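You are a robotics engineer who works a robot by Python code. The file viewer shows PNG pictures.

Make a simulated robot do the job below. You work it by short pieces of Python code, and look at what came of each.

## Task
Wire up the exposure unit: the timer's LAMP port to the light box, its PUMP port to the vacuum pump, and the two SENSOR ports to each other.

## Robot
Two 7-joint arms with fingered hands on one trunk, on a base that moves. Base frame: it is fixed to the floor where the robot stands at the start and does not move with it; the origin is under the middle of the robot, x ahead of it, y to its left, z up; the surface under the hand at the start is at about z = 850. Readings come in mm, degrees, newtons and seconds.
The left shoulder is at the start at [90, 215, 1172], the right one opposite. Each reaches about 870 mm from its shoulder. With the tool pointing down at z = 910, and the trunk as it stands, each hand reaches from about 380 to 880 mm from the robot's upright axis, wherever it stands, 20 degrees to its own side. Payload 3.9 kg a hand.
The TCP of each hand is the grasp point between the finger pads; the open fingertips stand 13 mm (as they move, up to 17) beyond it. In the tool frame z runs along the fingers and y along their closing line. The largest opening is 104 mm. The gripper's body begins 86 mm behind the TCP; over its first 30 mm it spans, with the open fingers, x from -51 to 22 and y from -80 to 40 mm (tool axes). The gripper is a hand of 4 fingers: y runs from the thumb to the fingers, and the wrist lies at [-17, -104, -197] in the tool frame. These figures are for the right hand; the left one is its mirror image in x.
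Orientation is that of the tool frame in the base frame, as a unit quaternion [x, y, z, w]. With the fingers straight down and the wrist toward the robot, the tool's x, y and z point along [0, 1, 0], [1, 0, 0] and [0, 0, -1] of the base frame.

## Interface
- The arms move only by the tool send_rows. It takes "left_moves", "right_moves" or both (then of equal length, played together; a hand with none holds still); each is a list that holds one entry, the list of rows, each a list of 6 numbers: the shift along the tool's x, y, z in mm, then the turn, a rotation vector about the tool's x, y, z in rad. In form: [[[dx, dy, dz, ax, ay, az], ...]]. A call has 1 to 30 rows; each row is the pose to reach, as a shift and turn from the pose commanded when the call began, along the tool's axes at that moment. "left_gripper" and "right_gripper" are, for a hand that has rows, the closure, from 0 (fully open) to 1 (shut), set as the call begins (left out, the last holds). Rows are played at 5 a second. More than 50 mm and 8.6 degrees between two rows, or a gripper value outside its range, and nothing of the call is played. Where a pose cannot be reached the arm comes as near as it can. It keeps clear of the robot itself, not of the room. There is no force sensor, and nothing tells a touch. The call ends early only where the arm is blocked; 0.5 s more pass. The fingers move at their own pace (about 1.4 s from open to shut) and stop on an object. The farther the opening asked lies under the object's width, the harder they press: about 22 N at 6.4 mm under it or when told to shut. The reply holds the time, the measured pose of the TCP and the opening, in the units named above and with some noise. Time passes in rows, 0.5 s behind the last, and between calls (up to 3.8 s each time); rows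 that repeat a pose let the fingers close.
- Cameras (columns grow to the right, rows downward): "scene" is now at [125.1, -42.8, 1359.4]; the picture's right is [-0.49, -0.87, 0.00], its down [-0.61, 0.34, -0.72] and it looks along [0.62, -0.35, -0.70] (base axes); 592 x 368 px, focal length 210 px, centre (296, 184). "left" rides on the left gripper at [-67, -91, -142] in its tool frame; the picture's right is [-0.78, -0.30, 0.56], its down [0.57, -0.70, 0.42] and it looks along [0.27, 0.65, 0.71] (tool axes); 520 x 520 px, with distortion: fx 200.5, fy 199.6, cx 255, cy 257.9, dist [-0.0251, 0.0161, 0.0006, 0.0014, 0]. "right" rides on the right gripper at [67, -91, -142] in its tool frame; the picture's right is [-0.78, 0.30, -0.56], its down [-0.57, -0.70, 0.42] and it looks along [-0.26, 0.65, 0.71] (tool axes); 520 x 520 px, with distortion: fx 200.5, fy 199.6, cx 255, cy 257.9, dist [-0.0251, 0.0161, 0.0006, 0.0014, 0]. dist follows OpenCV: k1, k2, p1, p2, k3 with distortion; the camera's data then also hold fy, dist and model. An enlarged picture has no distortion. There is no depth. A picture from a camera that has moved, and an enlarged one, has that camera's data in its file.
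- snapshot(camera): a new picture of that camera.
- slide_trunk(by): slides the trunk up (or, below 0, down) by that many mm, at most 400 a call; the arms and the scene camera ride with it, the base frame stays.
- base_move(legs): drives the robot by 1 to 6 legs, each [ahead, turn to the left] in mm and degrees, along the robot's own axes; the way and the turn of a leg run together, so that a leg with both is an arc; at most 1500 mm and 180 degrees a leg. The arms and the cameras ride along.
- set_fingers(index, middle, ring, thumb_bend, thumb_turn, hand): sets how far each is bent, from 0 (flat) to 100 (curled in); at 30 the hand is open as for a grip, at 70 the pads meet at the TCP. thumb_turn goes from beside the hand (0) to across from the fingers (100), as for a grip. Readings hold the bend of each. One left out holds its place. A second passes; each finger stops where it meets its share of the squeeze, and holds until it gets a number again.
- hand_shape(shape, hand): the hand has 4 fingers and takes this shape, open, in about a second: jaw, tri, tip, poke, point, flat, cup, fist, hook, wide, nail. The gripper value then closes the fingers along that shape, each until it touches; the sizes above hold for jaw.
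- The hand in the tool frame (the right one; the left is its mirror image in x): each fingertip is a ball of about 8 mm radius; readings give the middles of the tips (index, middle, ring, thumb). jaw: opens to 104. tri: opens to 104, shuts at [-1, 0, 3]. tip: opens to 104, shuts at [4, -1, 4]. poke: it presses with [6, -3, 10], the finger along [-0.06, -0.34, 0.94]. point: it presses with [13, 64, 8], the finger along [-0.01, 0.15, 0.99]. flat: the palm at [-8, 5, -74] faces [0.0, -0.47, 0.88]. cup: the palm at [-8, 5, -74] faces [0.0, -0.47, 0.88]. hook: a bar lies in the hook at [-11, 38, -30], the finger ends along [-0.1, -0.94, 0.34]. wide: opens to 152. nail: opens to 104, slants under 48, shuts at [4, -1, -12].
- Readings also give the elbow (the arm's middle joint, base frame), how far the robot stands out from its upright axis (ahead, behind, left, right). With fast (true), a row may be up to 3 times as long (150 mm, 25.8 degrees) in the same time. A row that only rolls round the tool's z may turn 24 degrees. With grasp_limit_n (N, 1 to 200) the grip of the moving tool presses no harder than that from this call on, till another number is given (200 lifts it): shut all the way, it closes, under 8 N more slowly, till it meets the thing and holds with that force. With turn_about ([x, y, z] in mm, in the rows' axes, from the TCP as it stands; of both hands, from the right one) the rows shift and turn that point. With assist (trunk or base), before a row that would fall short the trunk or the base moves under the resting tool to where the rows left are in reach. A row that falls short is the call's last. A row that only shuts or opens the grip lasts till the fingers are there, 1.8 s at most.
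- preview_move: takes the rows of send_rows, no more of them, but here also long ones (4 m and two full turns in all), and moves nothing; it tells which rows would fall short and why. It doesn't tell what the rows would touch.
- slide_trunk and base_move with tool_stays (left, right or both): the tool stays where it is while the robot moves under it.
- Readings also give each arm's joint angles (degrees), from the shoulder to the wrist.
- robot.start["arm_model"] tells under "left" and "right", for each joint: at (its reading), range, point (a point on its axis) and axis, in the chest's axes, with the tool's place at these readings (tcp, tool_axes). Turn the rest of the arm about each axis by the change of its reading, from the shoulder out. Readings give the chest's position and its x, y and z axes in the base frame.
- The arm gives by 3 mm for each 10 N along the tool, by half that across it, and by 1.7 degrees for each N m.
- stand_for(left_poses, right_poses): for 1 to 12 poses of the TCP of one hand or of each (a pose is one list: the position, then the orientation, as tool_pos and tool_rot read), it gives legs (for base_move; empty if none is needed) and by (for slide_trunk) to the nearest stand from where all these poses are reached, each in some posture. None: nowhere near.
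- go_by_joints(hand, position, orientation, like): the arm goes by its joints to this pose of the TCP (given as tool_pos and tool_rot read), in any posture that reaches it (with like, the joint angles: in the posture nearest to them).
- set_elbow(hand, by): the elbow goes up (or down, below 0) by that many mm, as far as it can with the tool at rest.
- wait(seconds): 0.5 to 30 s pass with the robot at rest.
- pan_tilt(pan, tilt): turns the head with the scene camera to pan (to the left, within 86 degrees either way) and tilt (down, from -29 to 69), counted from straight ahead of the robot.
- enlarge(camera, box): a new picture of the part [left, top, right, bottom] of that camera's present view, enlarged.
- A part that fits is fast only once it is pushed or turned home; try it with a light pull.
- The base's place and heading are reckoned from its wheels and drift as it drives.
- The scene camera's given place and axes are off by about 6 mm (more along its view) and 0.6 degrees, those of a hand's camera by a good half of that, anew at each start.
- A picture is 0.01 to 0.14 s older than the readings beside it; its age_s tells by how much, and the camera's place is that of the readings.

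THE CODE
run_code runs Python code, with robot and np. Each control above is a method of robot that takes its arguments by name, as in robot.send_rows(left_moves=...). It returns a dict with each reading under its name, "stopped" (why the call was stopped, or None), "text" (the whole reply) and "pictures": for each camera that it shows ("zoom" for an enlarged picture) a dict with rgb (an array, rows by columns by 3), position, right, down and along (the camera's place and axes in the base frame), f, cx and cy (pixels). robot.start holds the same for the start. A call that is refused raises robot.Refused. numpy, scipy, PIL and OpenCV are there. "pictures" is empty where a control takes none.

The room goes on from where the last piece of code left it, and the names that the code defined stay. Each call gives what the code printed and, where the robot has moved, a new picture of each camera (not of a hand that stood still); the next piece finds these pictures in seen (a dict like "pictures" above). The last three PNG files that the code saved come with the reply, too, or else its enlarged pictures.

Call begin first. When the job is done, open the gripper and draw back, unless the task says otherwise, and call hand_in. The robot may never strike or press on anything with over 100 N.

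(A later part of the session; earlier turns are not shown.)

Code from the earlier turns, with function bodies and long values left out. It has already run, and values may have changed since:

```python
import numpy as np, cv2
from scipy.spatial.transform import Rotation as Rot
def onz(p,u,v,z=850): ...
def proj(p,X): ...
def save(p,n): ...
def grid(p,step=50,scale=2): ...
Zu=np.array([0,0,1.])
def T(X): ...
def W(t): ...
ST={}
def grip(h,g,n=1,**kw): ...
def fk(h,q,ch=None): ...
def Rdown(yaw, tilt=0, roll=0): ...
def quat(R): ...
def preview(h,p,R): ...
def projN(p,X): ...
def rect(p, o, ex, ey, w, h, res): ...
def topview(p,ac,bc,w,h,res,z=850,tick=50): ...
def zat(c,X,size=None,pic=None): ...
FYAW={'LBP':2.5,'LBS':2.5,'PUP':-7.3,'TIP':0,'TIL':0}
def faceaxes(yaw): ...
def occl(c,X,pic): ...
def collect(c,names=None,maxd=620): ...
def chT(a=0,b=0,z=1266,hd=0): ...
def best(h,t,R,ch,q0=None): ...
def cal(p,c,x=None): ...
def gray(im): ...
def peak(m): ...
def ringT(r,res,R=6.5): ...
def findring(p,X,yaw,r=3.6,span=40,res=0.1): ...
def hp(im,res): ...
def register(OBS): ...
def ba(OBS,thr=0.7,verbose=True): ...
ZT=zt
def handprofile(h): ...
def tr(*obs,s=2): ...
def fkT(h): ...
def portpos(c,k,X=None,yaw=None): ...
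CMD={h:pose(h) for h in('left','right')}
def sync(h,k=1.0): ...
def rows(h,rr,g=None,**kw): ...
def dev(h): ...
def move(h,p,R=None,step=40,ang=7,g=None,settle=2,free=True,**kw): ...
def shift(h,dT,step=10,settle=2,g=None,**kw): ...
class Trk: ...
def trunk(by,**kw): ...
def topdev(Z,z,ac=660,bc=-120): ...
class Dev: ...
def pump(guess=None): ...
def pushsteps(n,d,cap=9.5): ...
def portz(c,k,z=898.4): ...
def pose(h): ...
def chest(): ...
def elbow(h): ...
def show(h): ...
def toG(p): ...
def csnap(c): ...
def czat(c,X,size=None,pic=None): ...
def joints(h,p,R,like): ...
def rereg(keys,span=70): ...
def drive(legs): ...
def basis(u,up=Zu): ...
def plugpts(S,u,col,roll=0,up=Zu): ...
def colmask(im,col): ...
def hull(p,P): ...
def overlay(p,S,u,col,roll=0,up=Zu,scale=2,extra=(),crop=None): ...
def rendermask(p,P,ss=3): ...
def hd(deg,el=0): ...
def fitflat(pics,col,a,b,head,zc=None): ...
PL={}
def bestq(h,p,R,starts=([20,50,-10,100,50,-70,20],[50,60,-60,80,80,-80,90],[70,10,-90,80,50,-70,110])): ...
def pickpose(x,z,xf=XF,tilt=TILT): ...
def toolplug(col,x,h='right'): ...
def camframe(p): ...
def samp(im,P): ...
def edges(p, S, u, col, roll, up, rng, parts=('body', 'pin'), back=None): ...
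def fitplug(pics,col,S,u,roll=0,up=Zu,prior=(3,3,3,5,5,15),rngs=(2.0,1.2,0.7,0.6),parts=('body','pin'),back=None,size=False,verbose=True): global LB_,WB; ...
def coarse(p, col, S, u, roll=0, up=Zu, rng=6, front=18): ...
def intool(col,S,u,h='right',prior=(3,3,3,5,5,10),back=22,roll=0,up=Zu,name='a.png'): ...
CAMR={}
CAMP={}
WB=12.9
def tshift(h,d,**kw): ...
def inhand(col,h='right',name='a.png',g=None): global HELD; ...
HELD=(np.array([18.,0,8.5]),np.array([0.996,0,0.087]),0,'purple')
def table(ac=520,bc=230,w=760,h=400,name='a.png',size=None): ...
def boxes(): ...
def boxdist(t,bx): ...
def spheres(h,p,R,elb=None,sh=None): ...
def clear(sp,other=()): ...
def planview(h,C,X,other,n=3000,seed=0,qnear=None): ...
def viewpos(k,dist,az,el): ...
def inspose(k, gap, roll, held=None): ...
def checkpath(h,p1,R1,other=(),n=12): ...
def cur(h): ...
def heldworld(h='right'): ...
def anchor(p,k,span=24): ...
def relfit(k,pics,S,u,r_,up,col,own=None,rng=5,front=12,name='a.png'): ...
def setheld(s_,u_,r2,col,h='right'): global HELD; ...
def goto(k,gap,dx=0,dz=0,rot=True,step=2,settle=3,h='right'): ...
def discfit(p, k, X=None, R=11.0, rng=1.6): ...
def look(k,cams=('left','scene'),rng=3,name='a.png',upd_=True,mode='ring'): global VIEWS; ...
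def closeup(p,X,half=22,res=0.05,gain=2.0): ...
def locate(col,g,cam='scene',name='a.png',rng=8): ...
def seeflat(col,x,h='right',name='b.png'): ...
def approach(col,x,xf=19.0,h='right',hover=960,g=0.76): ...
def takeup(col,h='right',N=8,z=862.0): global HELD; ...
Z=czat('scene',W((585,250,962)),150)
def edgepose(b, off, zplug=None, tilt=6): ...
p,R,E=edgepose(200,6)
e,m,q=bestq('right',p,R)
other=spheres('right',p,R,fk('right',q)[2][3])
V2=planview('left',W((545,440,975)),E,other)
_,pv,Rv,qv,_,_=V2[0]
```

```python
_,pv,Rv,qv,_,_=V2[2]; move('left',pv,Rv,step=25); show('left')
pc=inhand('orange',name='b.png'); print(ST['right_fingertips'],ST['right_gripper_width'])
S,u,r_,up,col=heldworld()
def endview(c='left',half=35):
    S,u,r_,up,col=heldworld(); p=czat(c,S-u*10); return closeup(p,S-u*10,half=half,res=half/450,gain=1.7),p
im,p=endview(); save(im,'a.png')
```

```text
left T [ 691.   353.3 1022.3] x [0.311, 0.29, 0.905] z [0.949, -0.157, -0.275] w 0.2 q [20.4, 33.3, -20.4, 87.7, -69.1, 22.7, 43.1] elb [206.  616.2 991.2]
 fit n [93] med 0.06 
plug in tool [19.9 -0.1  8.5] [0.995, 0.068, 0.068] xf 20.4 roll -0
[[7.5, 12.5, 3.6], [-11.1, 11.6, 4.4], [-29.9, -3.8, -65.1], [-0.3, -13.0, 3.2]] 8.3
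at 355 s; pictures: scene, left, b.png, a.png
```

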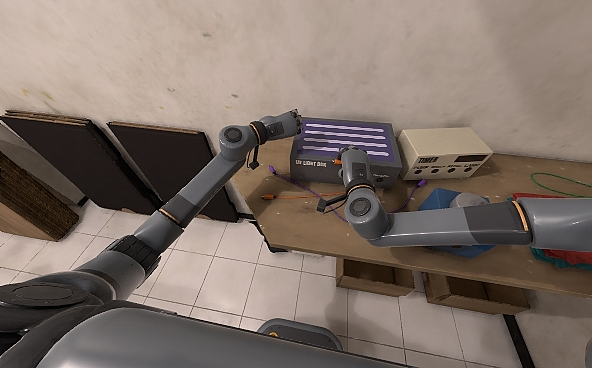

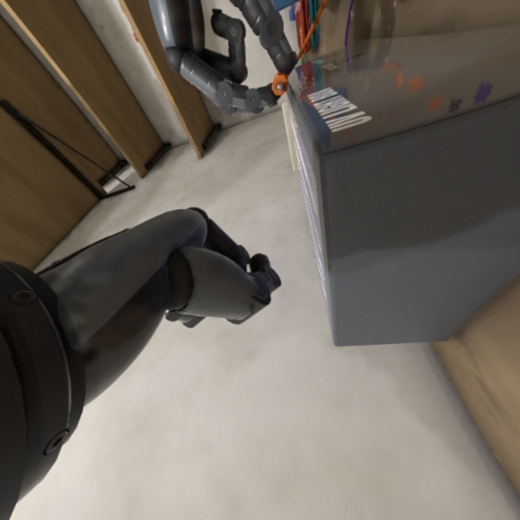

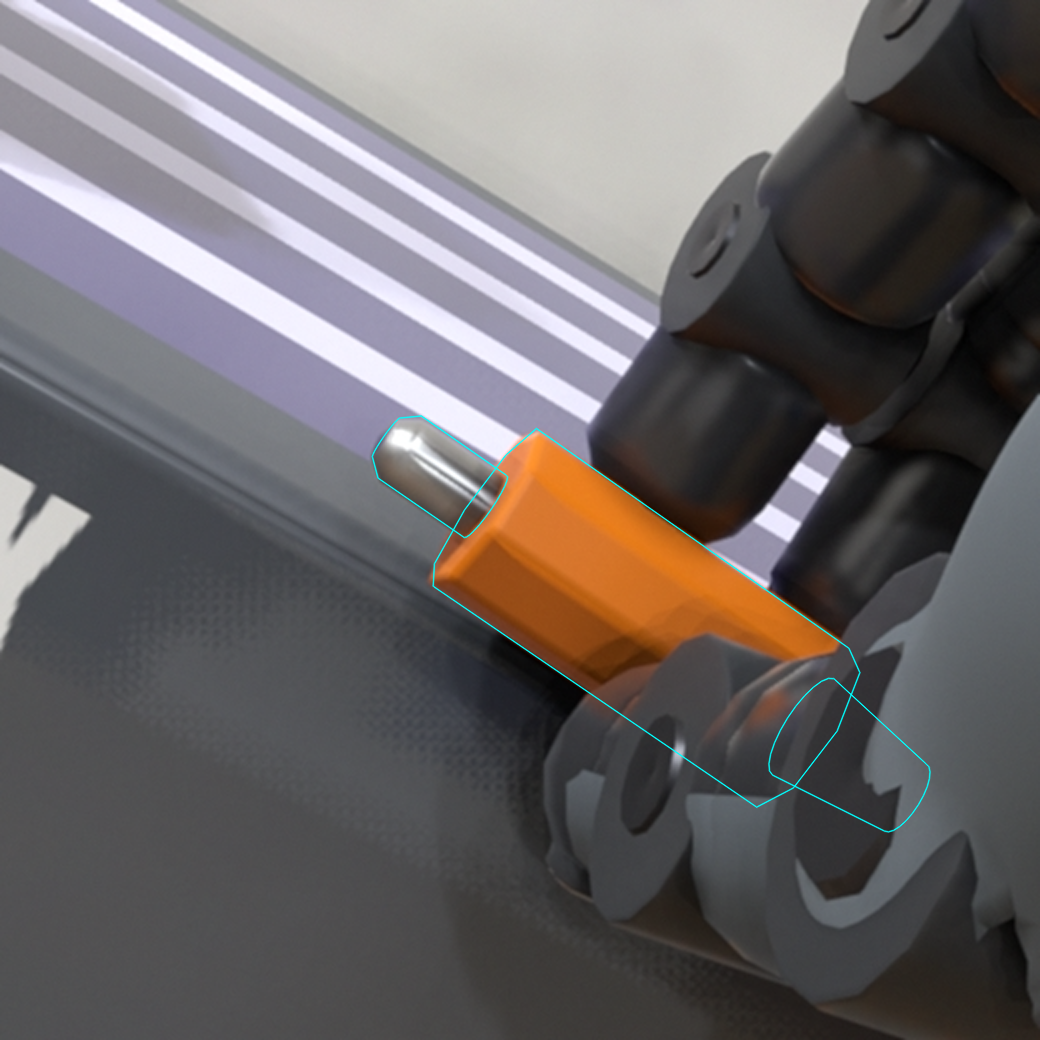

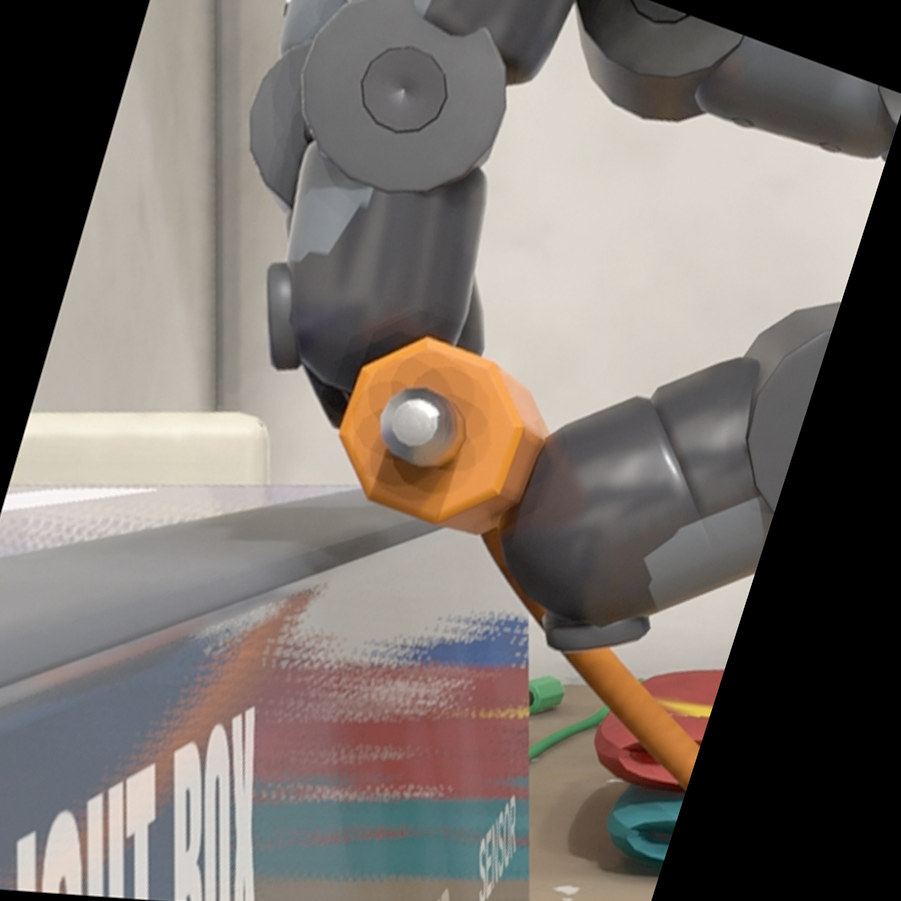

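```python
def edgeoverlay(p,S,u,r_,up,col):
    n,ex=faceaxes(2.1); E=W((589.6,146.7,962.0)); im=overlay(p,S,u,col,r_,up)
    for dz,da,c in((0,0,(255,0,0)),(0,2,(0,255,0)),(-2,0,(0,255,0))):
        P=E+Zu*dz+n*da-ex*np.linspace(0,110,12)[:,None]; uu,vv=projN(p,P); cv2.polylines(im,[np.round((np.c_[uu,vv]*2-0.5)*16).astype(np.int32)],False,c,1,cv2.LINE_AA,4)
    return im
S,u,r_,up,col=heldworld()
s1=coarse(p,col,S,u,r_,up,front=4); s1,u1,r1=fitplug([p],col,s1,u,r_,up,prior=(1,3,3,2,2,8)); print('left cam sees',T(s1),'cmd',T(S),T(u1))
c,Rc=camframe(pc); Rt=Rc@CAMR['right'].T; pt=c-Rt@CAMP['right']; s2=pt+Rt@HELD[0]; print('own cam',T(s2))
save(edgeoverlay(p,s1,u1,r1,up,col),'a.png'); save(edgeoverlay(pc,s2,Rt@HELD[1],r_,up,col),'b.png')
```

```text
fit n [68] med 0.03 
left cam sees [577.5 220.1 972.6] cmd [577.4 219.6 971.6] [-0.   1.   0.1]
own cam [576.6 219.6 972.7]
at 355 s; pictures: a.png, b.png
```

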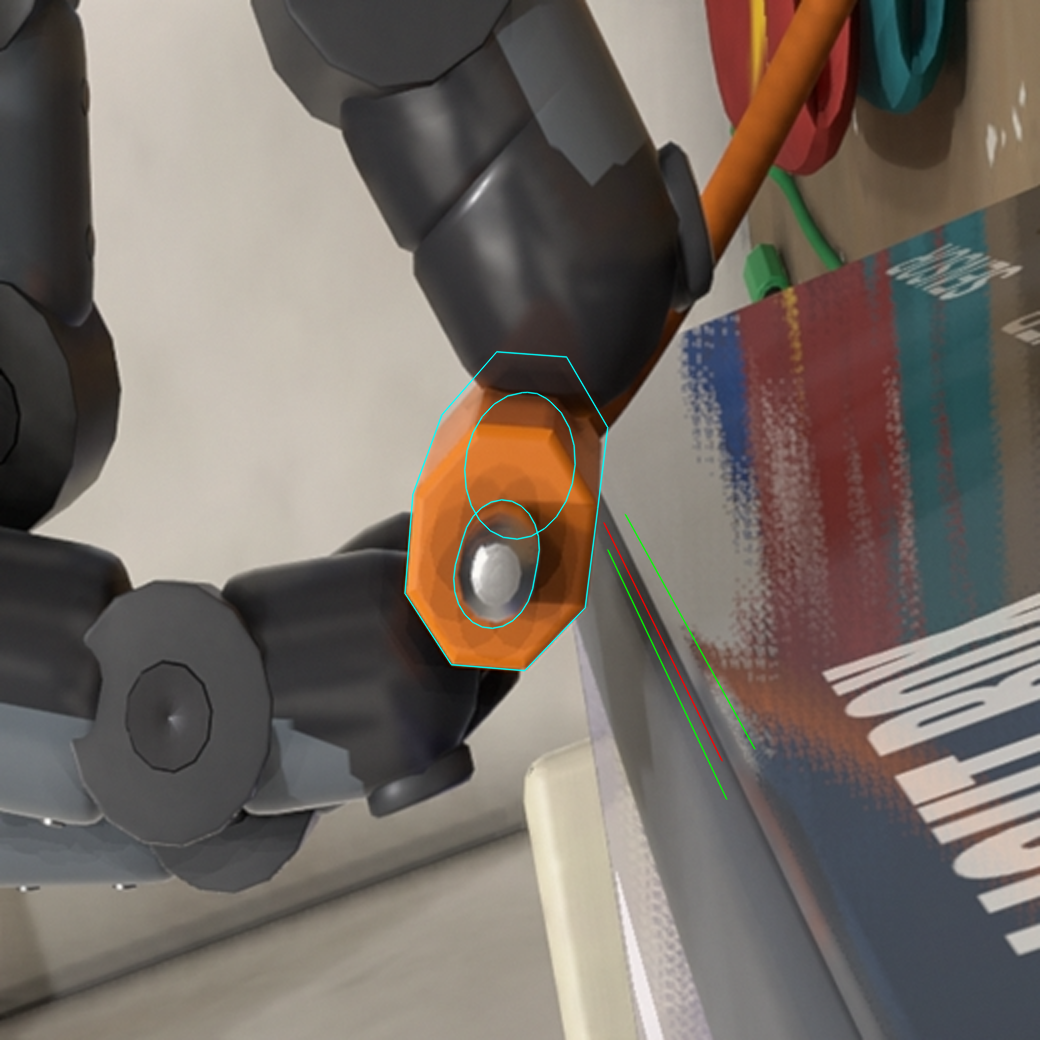

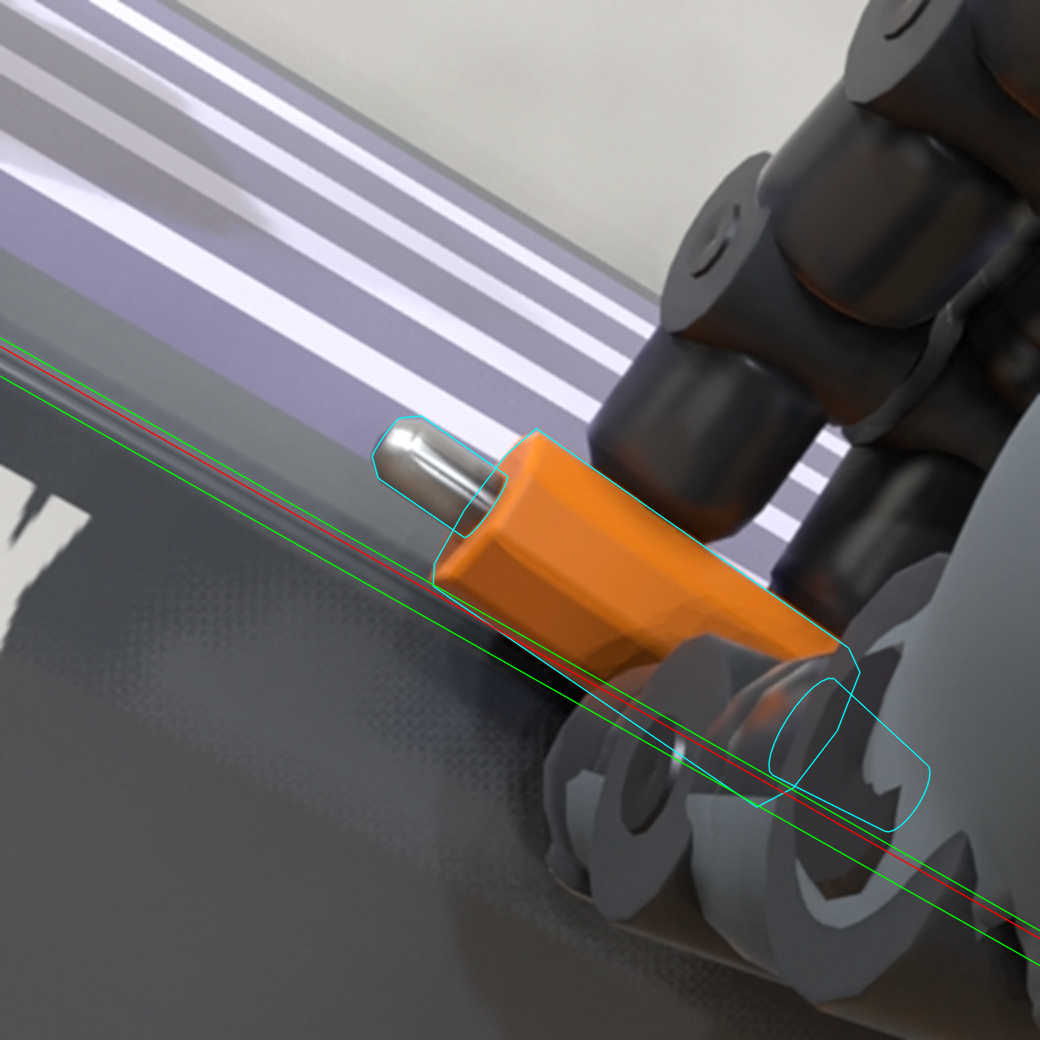

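```python
zb=T(Rdown(2.1,0,-45)[:,2])
def depthread(col):
    # depth of the plug in the grip from the hand's own camera, taking its side place from the fingers
    inhand(col,name=None); St,ut=HELD[:2]; mid=St-ut*(St@ut); ft=np.array(ST['right_fingertips']); d=mid-CAMP['right']
    y0=(ft[:2,1].mean()+ft[3,1])/2; print('  mid',mid,'z if y=%.1f: %.1f'%(y0,mid[2]+(y0-mid[1])*d[2]/d[1]),'tips',ft[[0,1,3]].tolist(),ST['right_gripper_width'],'dev',dev('right')[0])
ims_=[]
shift('right',zb*6,step=2,g=1.0,grasp_limit_n=4); depthread('orange')
for i in range(3):
    shift('right',zb*2.2,step=1.1,settle=2); depthread('orange'); ims_.append(cv2.resize(endview()[0],(600,600)))
save(np.hstack(ims_[1:]),'a.png')
```

```text
fit n [93] med 0.02 
plug in tool [20.   0.2  8.5] [0.995, 0.072, 0.062] xf 20.4 roll -1
  mid [-0.4 -1.2  7.3] z if y=-0.3: 8.8 tips [[7.5, 13.3, 3.0], [-11.1, 11.6, 4.4], [-0.3, -13.0, 3.2]] 10.8 dev [0.1 0.5 0.8]
 fit n [95] med 0.02 
plug in tool [19.9  0.1  8.4] [0.995, 0.063, 0.071] xf 20.4 roll -2
  mid [-0.4 -1.1  7. ] z if y=-0.3: 8.4 tips [[7.5, 13.3, 3.0], [-11.1, 11.6, 4.4], [-0.3, -13.0, 3.2]] 11.3 dev [-1.6 -0.4  1.6]
dev right [-2.9 -0.6  2.8] [ 0.  -0.1 -0. ]
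 fit n [97] med 0.03 
plug in tool [19.9  0.2  8.3] [0.995, 0.063, 0.079] xf 20.5 roll -1
  mid [-0.5 -1.1  6.7] z if y=-0.3: 8.1 tips [[7.5, 13.3, 3.0], [-11.1, 11.6, 4.4], [-0.3, -13.0, 3.2]] 11.1 dev [-2.9 -0.6  2.8]
 fit n [92] med 0.02 
plug in tool [19.4  0.7  7.6] [0.994, 0.068, 0.084] xf 20.0 roll 6
  mid [-0.5 -0.6  5.9] z if y=-0.9: 5.5 tips [[7.5, 13.3, 3.0], [-11.1, 11.6, 4.4], [-0.1, -14.2, 3.6]] 11.0 dev [-3.  -0.1  2. ]
at 360 s; pictures: scene, right, a.png
```

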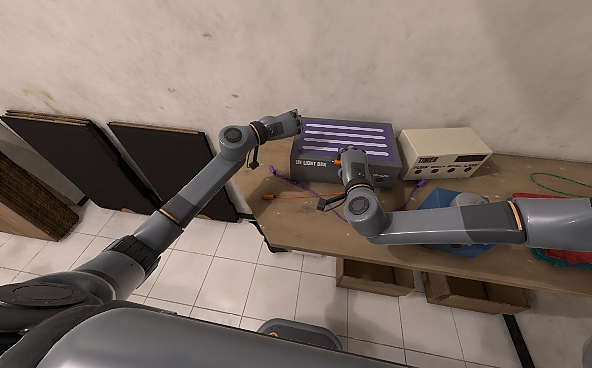

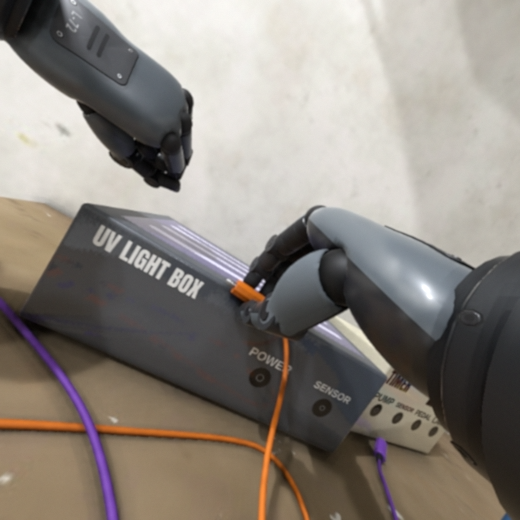

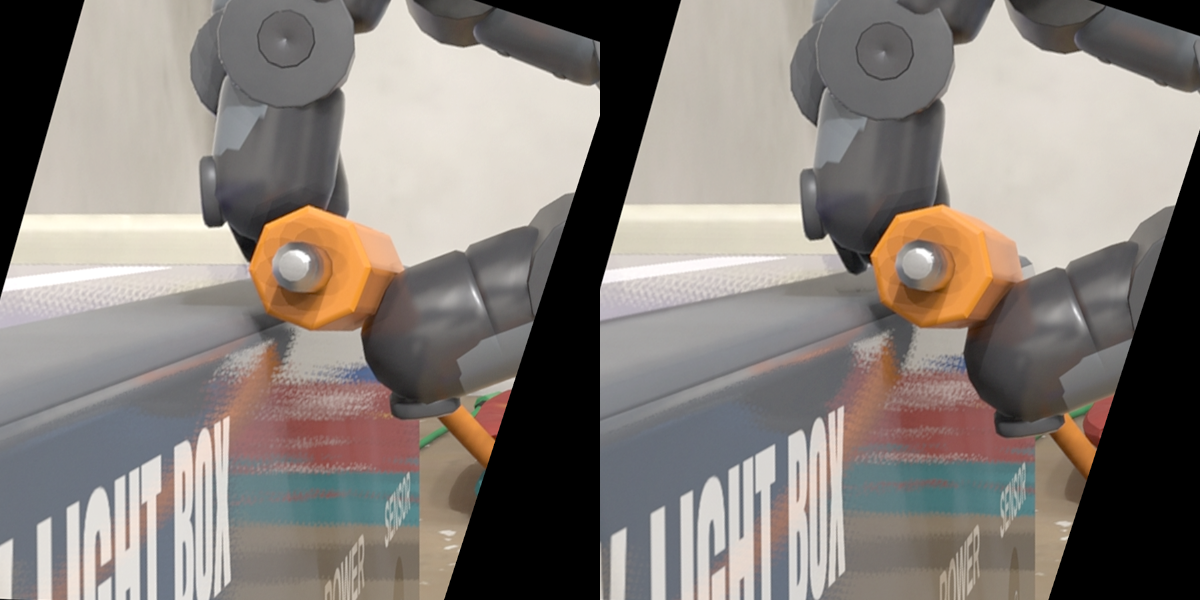

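```python
ims_=[]
for i in range(2):
    shift('right',zb*1.3,step=0.7,settle=2); depthread('orange'); ims_.append(cv2.resize(endview()[0],(600,600)))
save(np.hstack(ims_),'a.png')
```

```text
fit n [94] med 0.03 
plug in tool [20.9  1.7  5.5] [0.989, -0.04, 0.142] xf 21.4 roll 3
  mid [-0.3  2.6  2.5] z if y=0.2: -1.1 tips [[7.5, 13.3, 3.0], [-11.1, 11.6, 4.4], [-0.4, -12.0, 2.3]] 10.4 dev [ 0.1 -0.1 -0.4]
 fit n [91] med 0.03 
plug in tool [21.1  1.5  5.3] [0.988, -0.038, 0.152] xf 21.6 roll 4
  mid [-0.2  2.3  2. ] z if y=0.4: -0.9 tips [[7.5, 13.3, 3.0], [-10.6, 12.2, 3.2], [-0.4, -12.0, 2.3]] 10.5 dev [-0.5 -0.1  0.6]
at 362 s; pictures: scene, right, a.png
```

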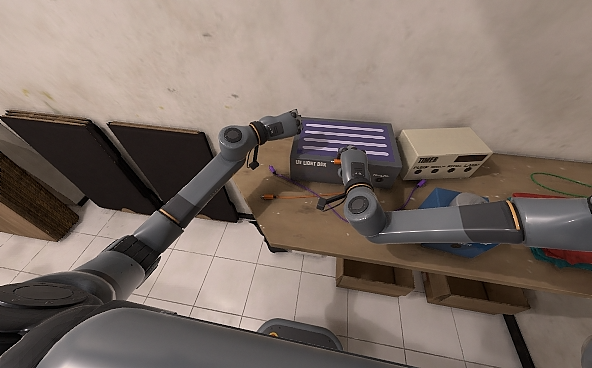

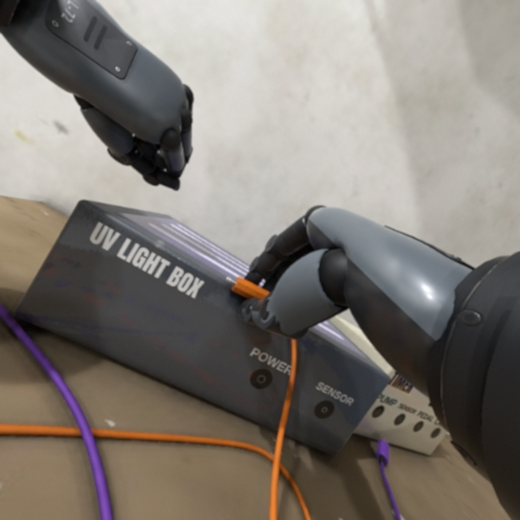

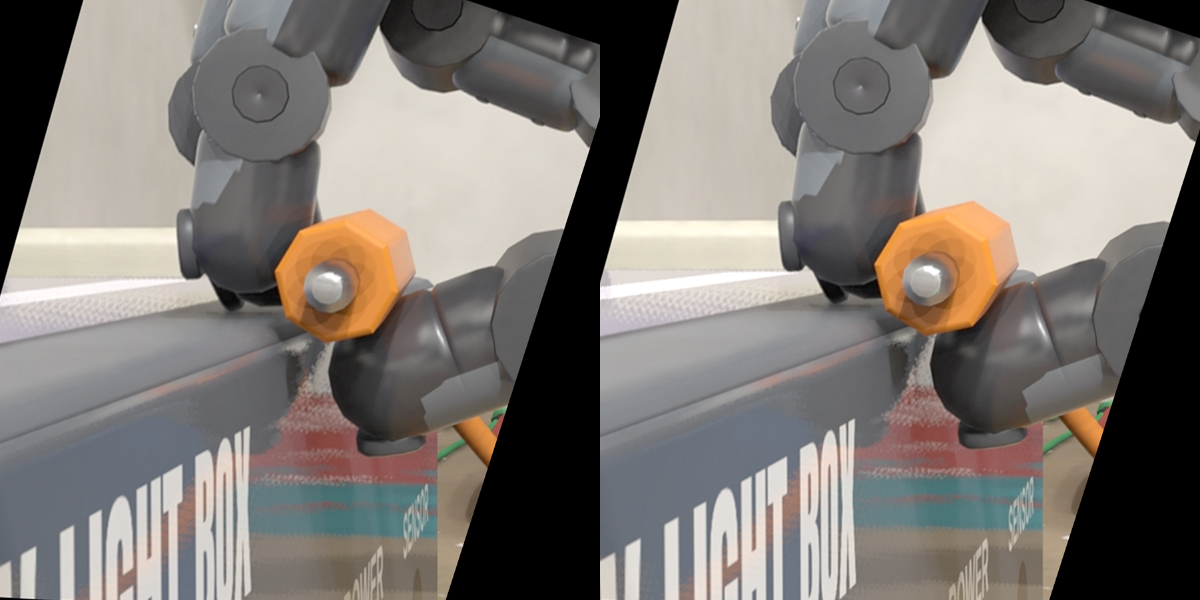

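```python
shift('right',-zb*30,step=8,g=1.0,grasp_limit_n=8,settle=0)
def putdown(a,b,head,h='right',via=True):
    p,R=pickpose((a,b,head),863.0,xf=19,tilt=4)
    if via: move(h,p+Zu*50,R,step=20,settle=0)
    move(h,p+Zu*8,R,step=12,settle=1); move(h,p,R,step=3,settle=2,free=False)
    grip(h,0.76,n=5)
putdown(430,255,88)
St,ut=seeflat('orange',(430,255,88))
```

```text
fit n [0] med -1.00 
in tool [27.1  3.1 10.9] [0.997, -0.001, 0.072] xf 27.8
at 370 s; pictures: scene, right, b.png
```

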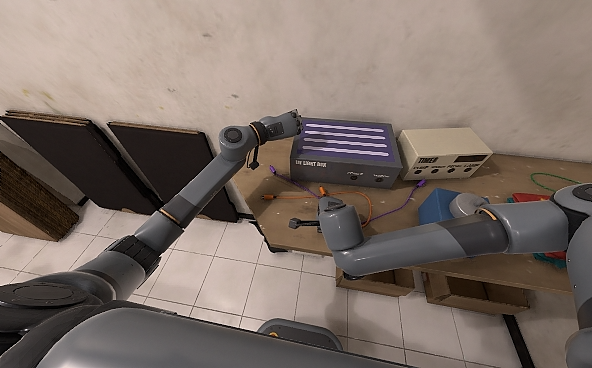

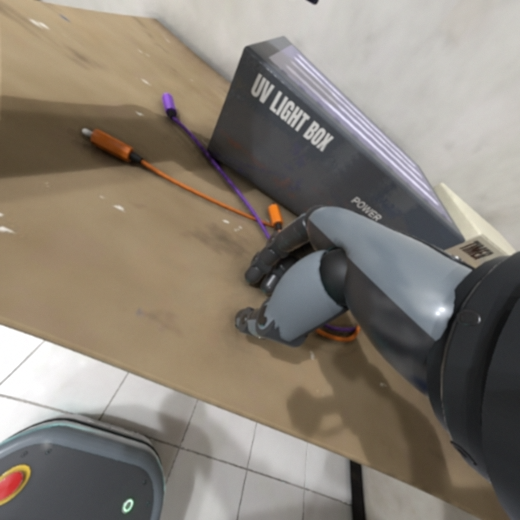

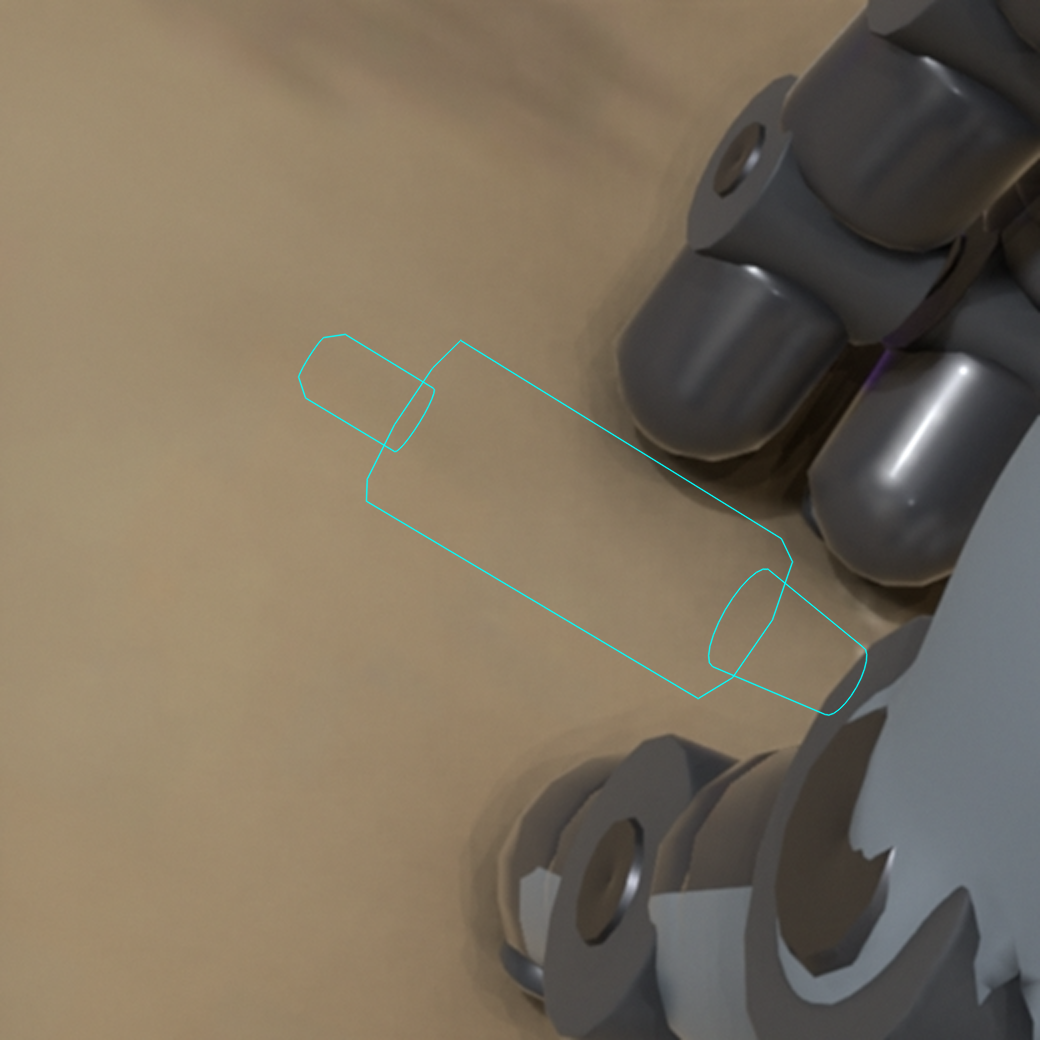

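```python
print(ST['right_fingertips'],ST['right_gripper_width'])
shift('right',(0,0,60),step=20,settle=0); move('right',W((480,-20,1080)),Rdown(0,5))
table(ac=520,bc=200,w=760)
Z=czat('scene',W((540,220,856))); save(topview(Z,530,210,260,150,0.25,855.5,20),'b.png')
```

```text
[[8.7, 20.3, 4.0], [-11.4, 20.8, 3.8], [-29.3, -6.2, -54.3], [-0.5, -21.3, 2.9]] 23.5
at 374 s; pictures: scene, right, a.png, b.png
```

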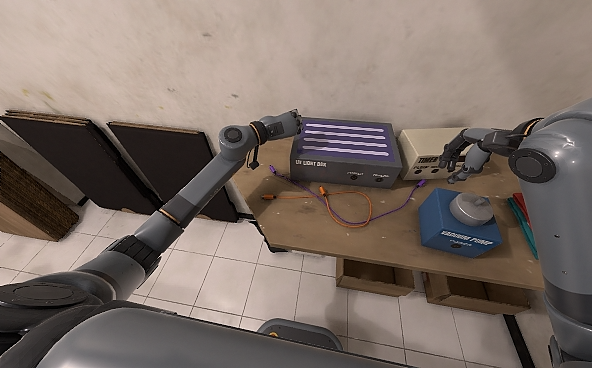

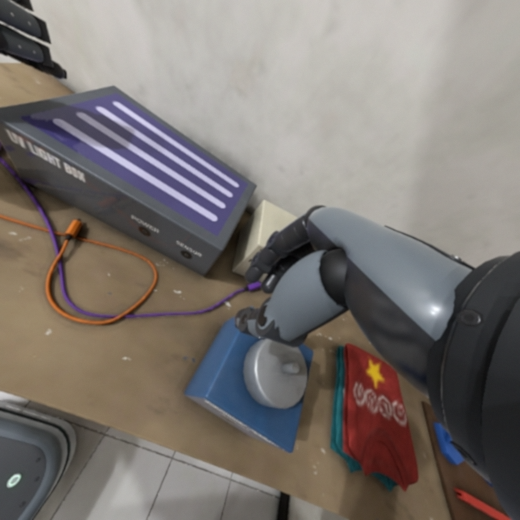

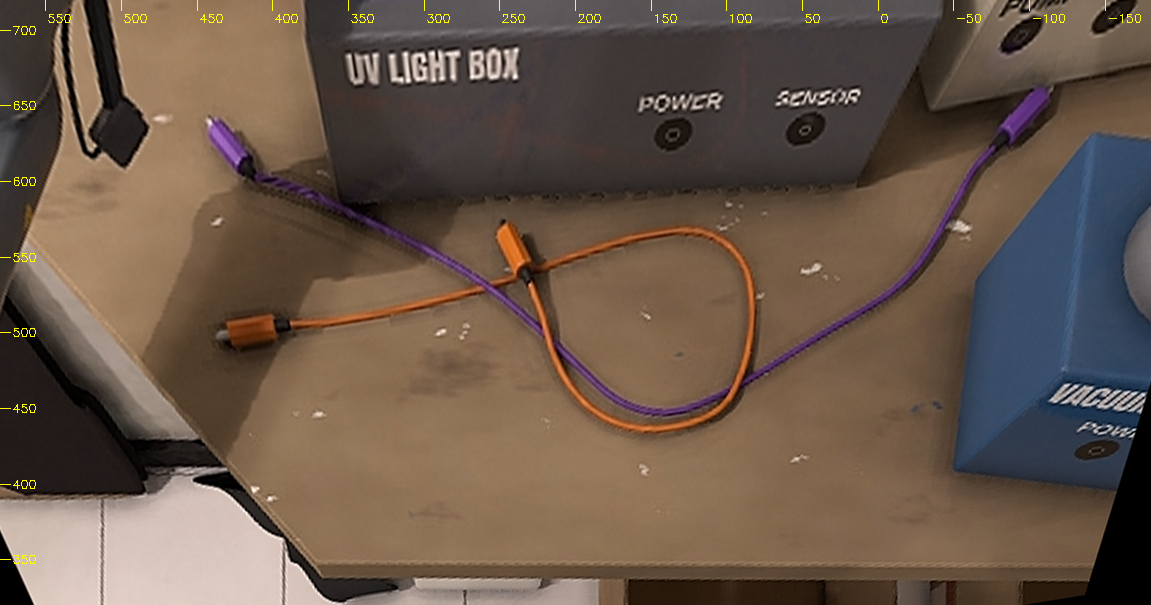

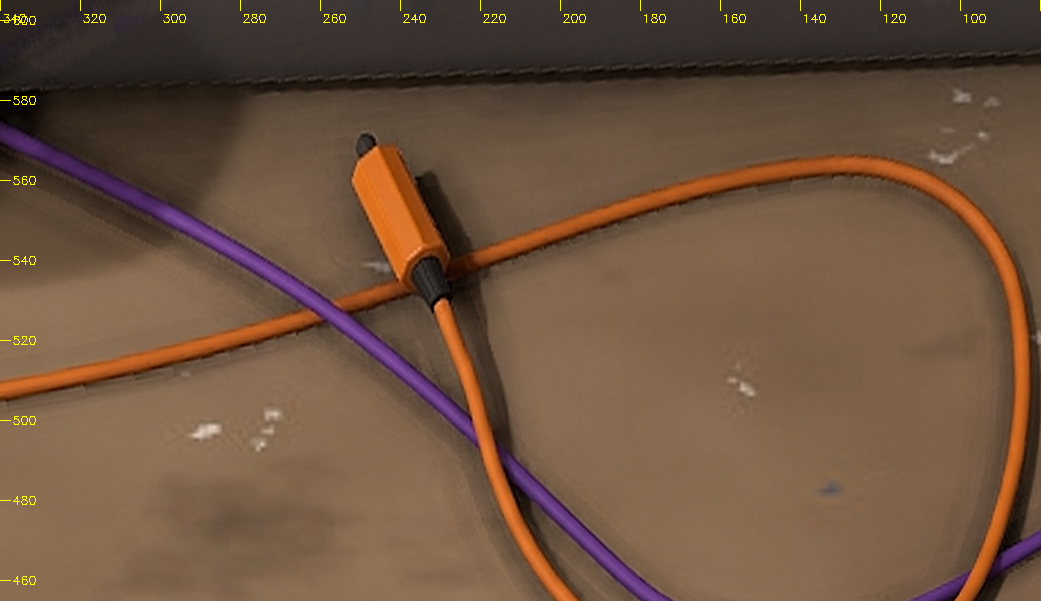

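```python
S=W((563,247.5,856)); u=hd(25,-7); p=czat('scene',S-u*12); S1=onz(p,*proj(p,coarse(p,'orange',S,u)),856)
s_,u_,r_=fitplug([p],'orange',S1,u,prior=(3,3,0.3,5,4,20)); print(T(s_),np.round(T(u_),2),r_); save(overlay(p,s_,u_,'orange',r_,crop=45),'a.png')
t=T(s_-u_*12); R=Rdown(-72,8)
print(bestq('right',W((t[0],t[1],864)),R)[1:])
move('right',W((510,200,1040)),Rdown(-50,5),settle=0); move('right',W((t[0]-10,t[1],980)),R,settle=0); move('right',W((t[0],t[1],885)),R,step=20,settle=3); show('right')
save(grid(czat('right',s_-u_*10,130)),'b.png')
```

```text
fit n [115] med 0.08 
[562.  245.8 856. ] [ 0.9  0.4 -0.1] -18.207594522483504
(6.407625901466702, array([ 83.3,  23.6, -98.8,  93.8,  64.8, -97.1, 165.6]))
dev right [ 2.5 -2.9 -2.3] [-0.4 -0.1 -0.1]
dev right [ 2.4  0.2 -3.9] [-0.3 -0.   0. ]
right T [551.5 241.8 885.4] x [0.94, 0.311, 0.14] z [0.134, 0.041, -0.99] w 23.5 q [81.9, 25.3, -94.0, 95.7, 63.1, -101.5, 163.7] elb [ 375.    10.9 1187.9]
at 379 s; pictures: scene, right, a.png, b.png
```

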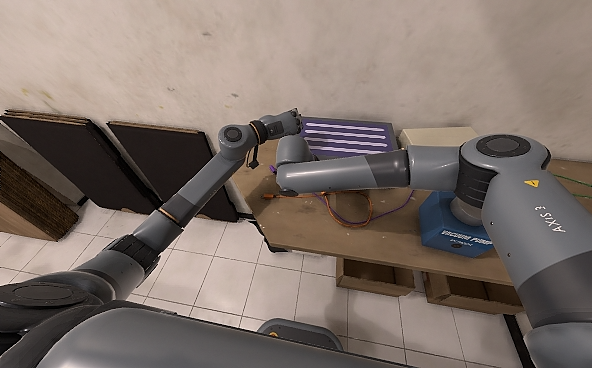

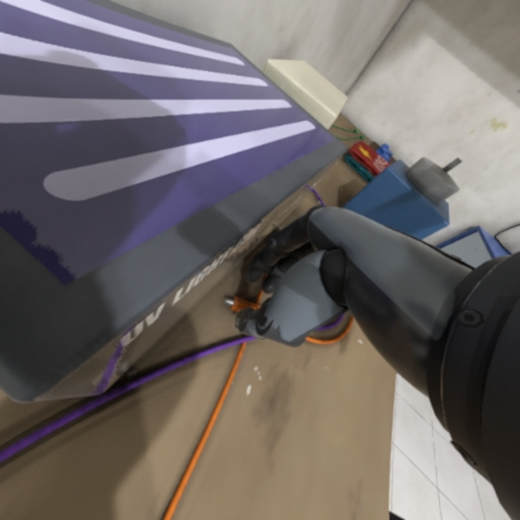

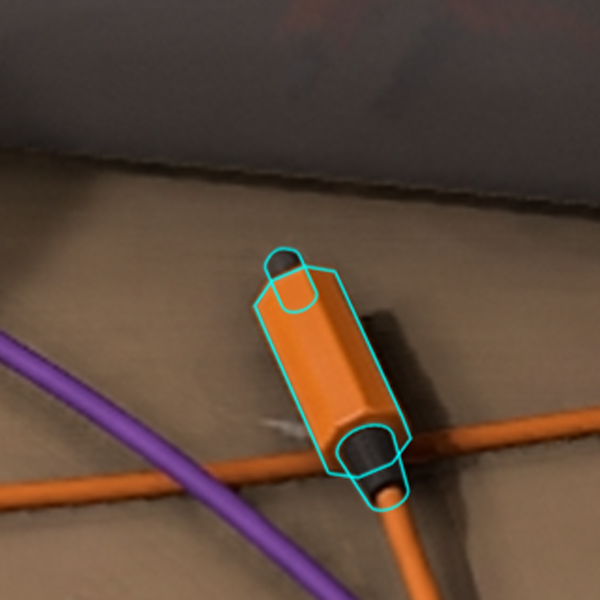

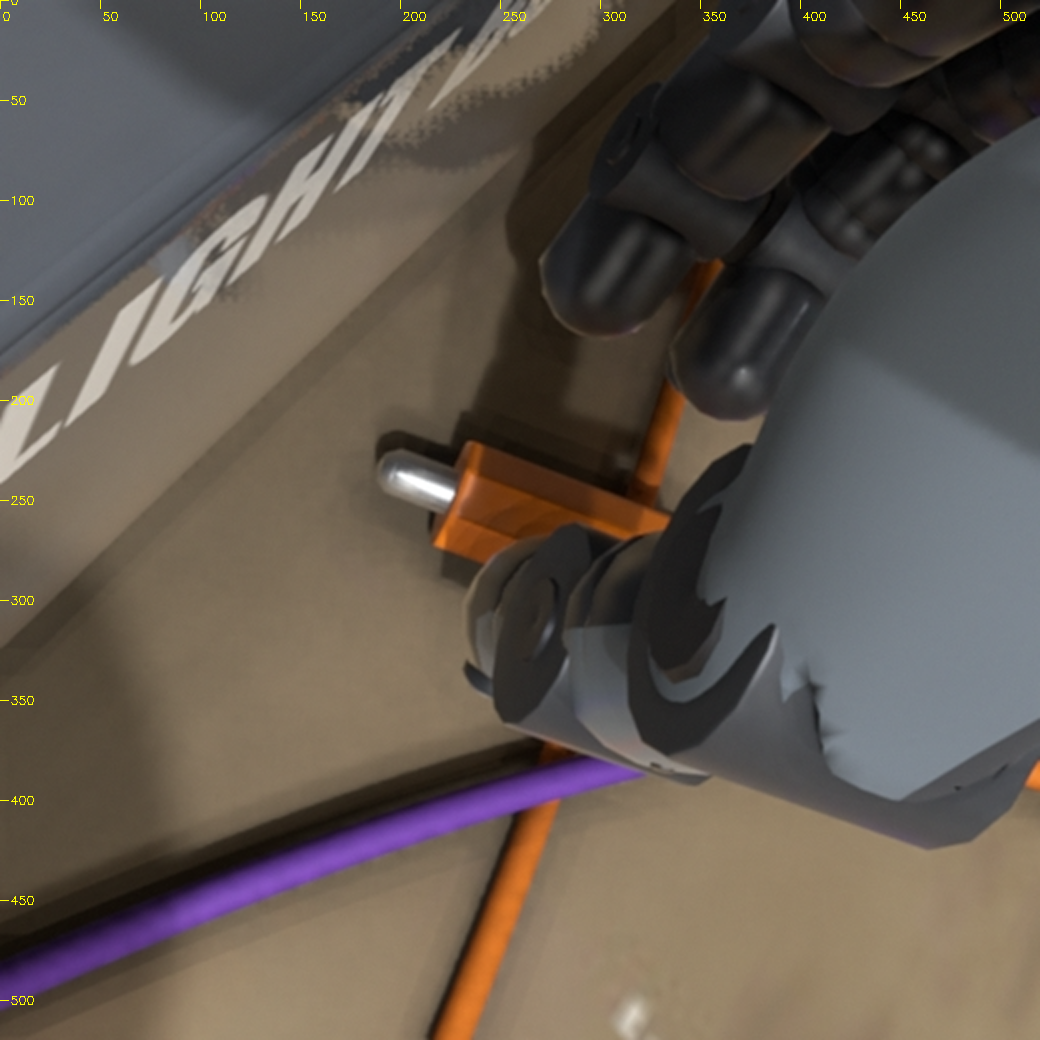

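```python
move('left',CMD['left'][0]+W((-20,150,60)),None,settle=0)
move('right',W((t[0],t[1],863.5)),R,step=5,free=False); print(dev('right'))
grip('right',1.0,n=6,grasp_limit_n=6); print(ST['right_fingertips'],ST['right_gripper_width'])
shift('right',(-6,0,24),step=8); print(ST['right_fingertips'],ST['right_gripper_width'])
HELD=(np.array([12.,0,9.]),np.array([0.99,0,0.14]),0,'orange'); pc=inhand('orange',name='a.png')
if ST['right_gripper_width']>6:
    shift('right',(-60,0,10),step=15,settle=0)
    putdown(430,262,85); print(ST['right_gripper_width'])
    St,ut=seeflat('orange',(429.5,256,85))
```

```text
(array([ 0.4, -1.6,  2.8]), array([-0.2, -0.1, -0.3]))
[[8.1, 10.9, 4.0], [-11.0, 14.7, 4.7], [-29.7, -5.9, -62.3], [-0.4, -13.0, 2.4]] 5.7
[[8.1, 9.4, 4.2], [-11.0, 14.7, 4.7], [-29.7, -5.9, -62.3], [-0.4, -13.0, 2.4]] 5.4
 fit n [49] med 0.05 
plug in tool [ 8.2 -0.4 15.3] [0.968, -0.107, 0.227] xf 11.5 roll -0
at 385 s; pictures: scene, right, left, a.png
```

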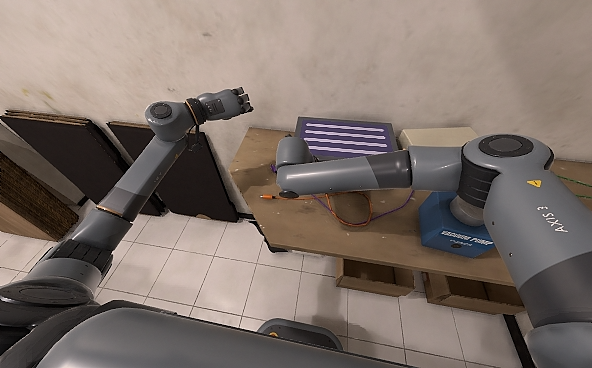

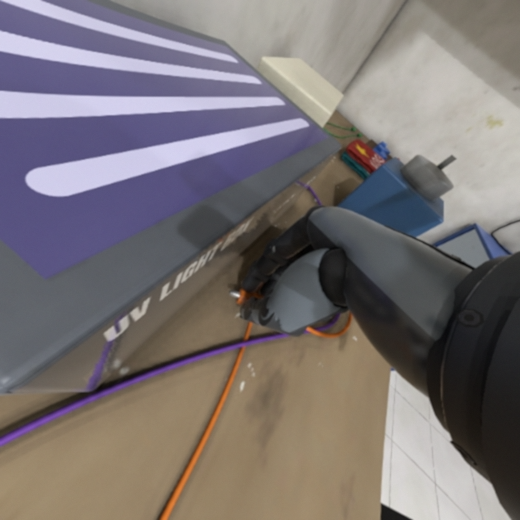

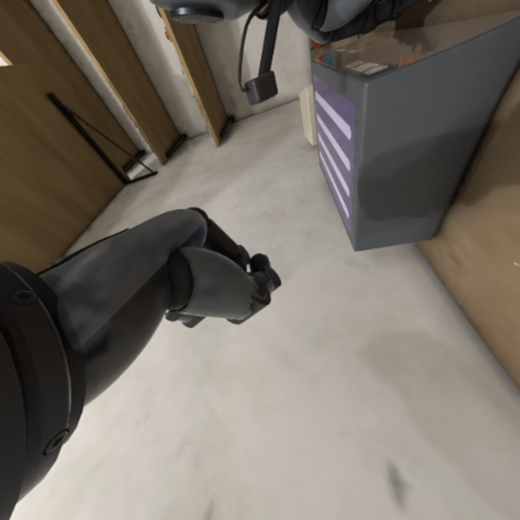

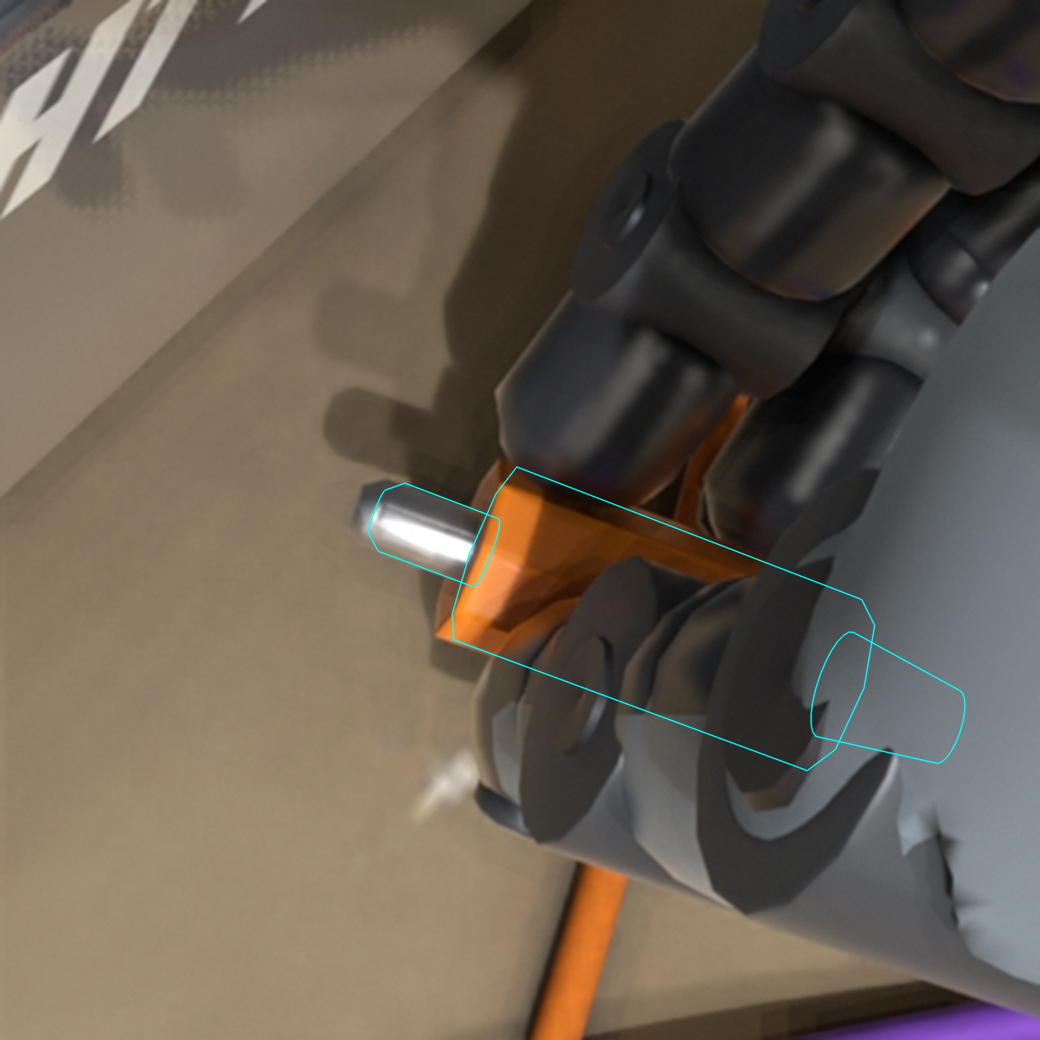

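```python
move('right',W((500,240,888)),Rdown(-55,8),step=12,ang=5,settle=0)
move('right',W((432,248,884)),Rdown(-10,4),step=12,ang=5,settle=1); print(ST['right_gripper_width'])
move('right',W((432,248,865)),Rdown(-10,4),step=4,free=False)
grip('right',0.76,n=5)
St,ut=seeflat('orange',(434,260,84))
```

```text
5.4
 fit n [99] med 0.03 
in tool [11.  -3.3 11.8] [0.991, -0.114, 0.076] xf 12.2
at 393 s; pictures: scene, right, b.png
```

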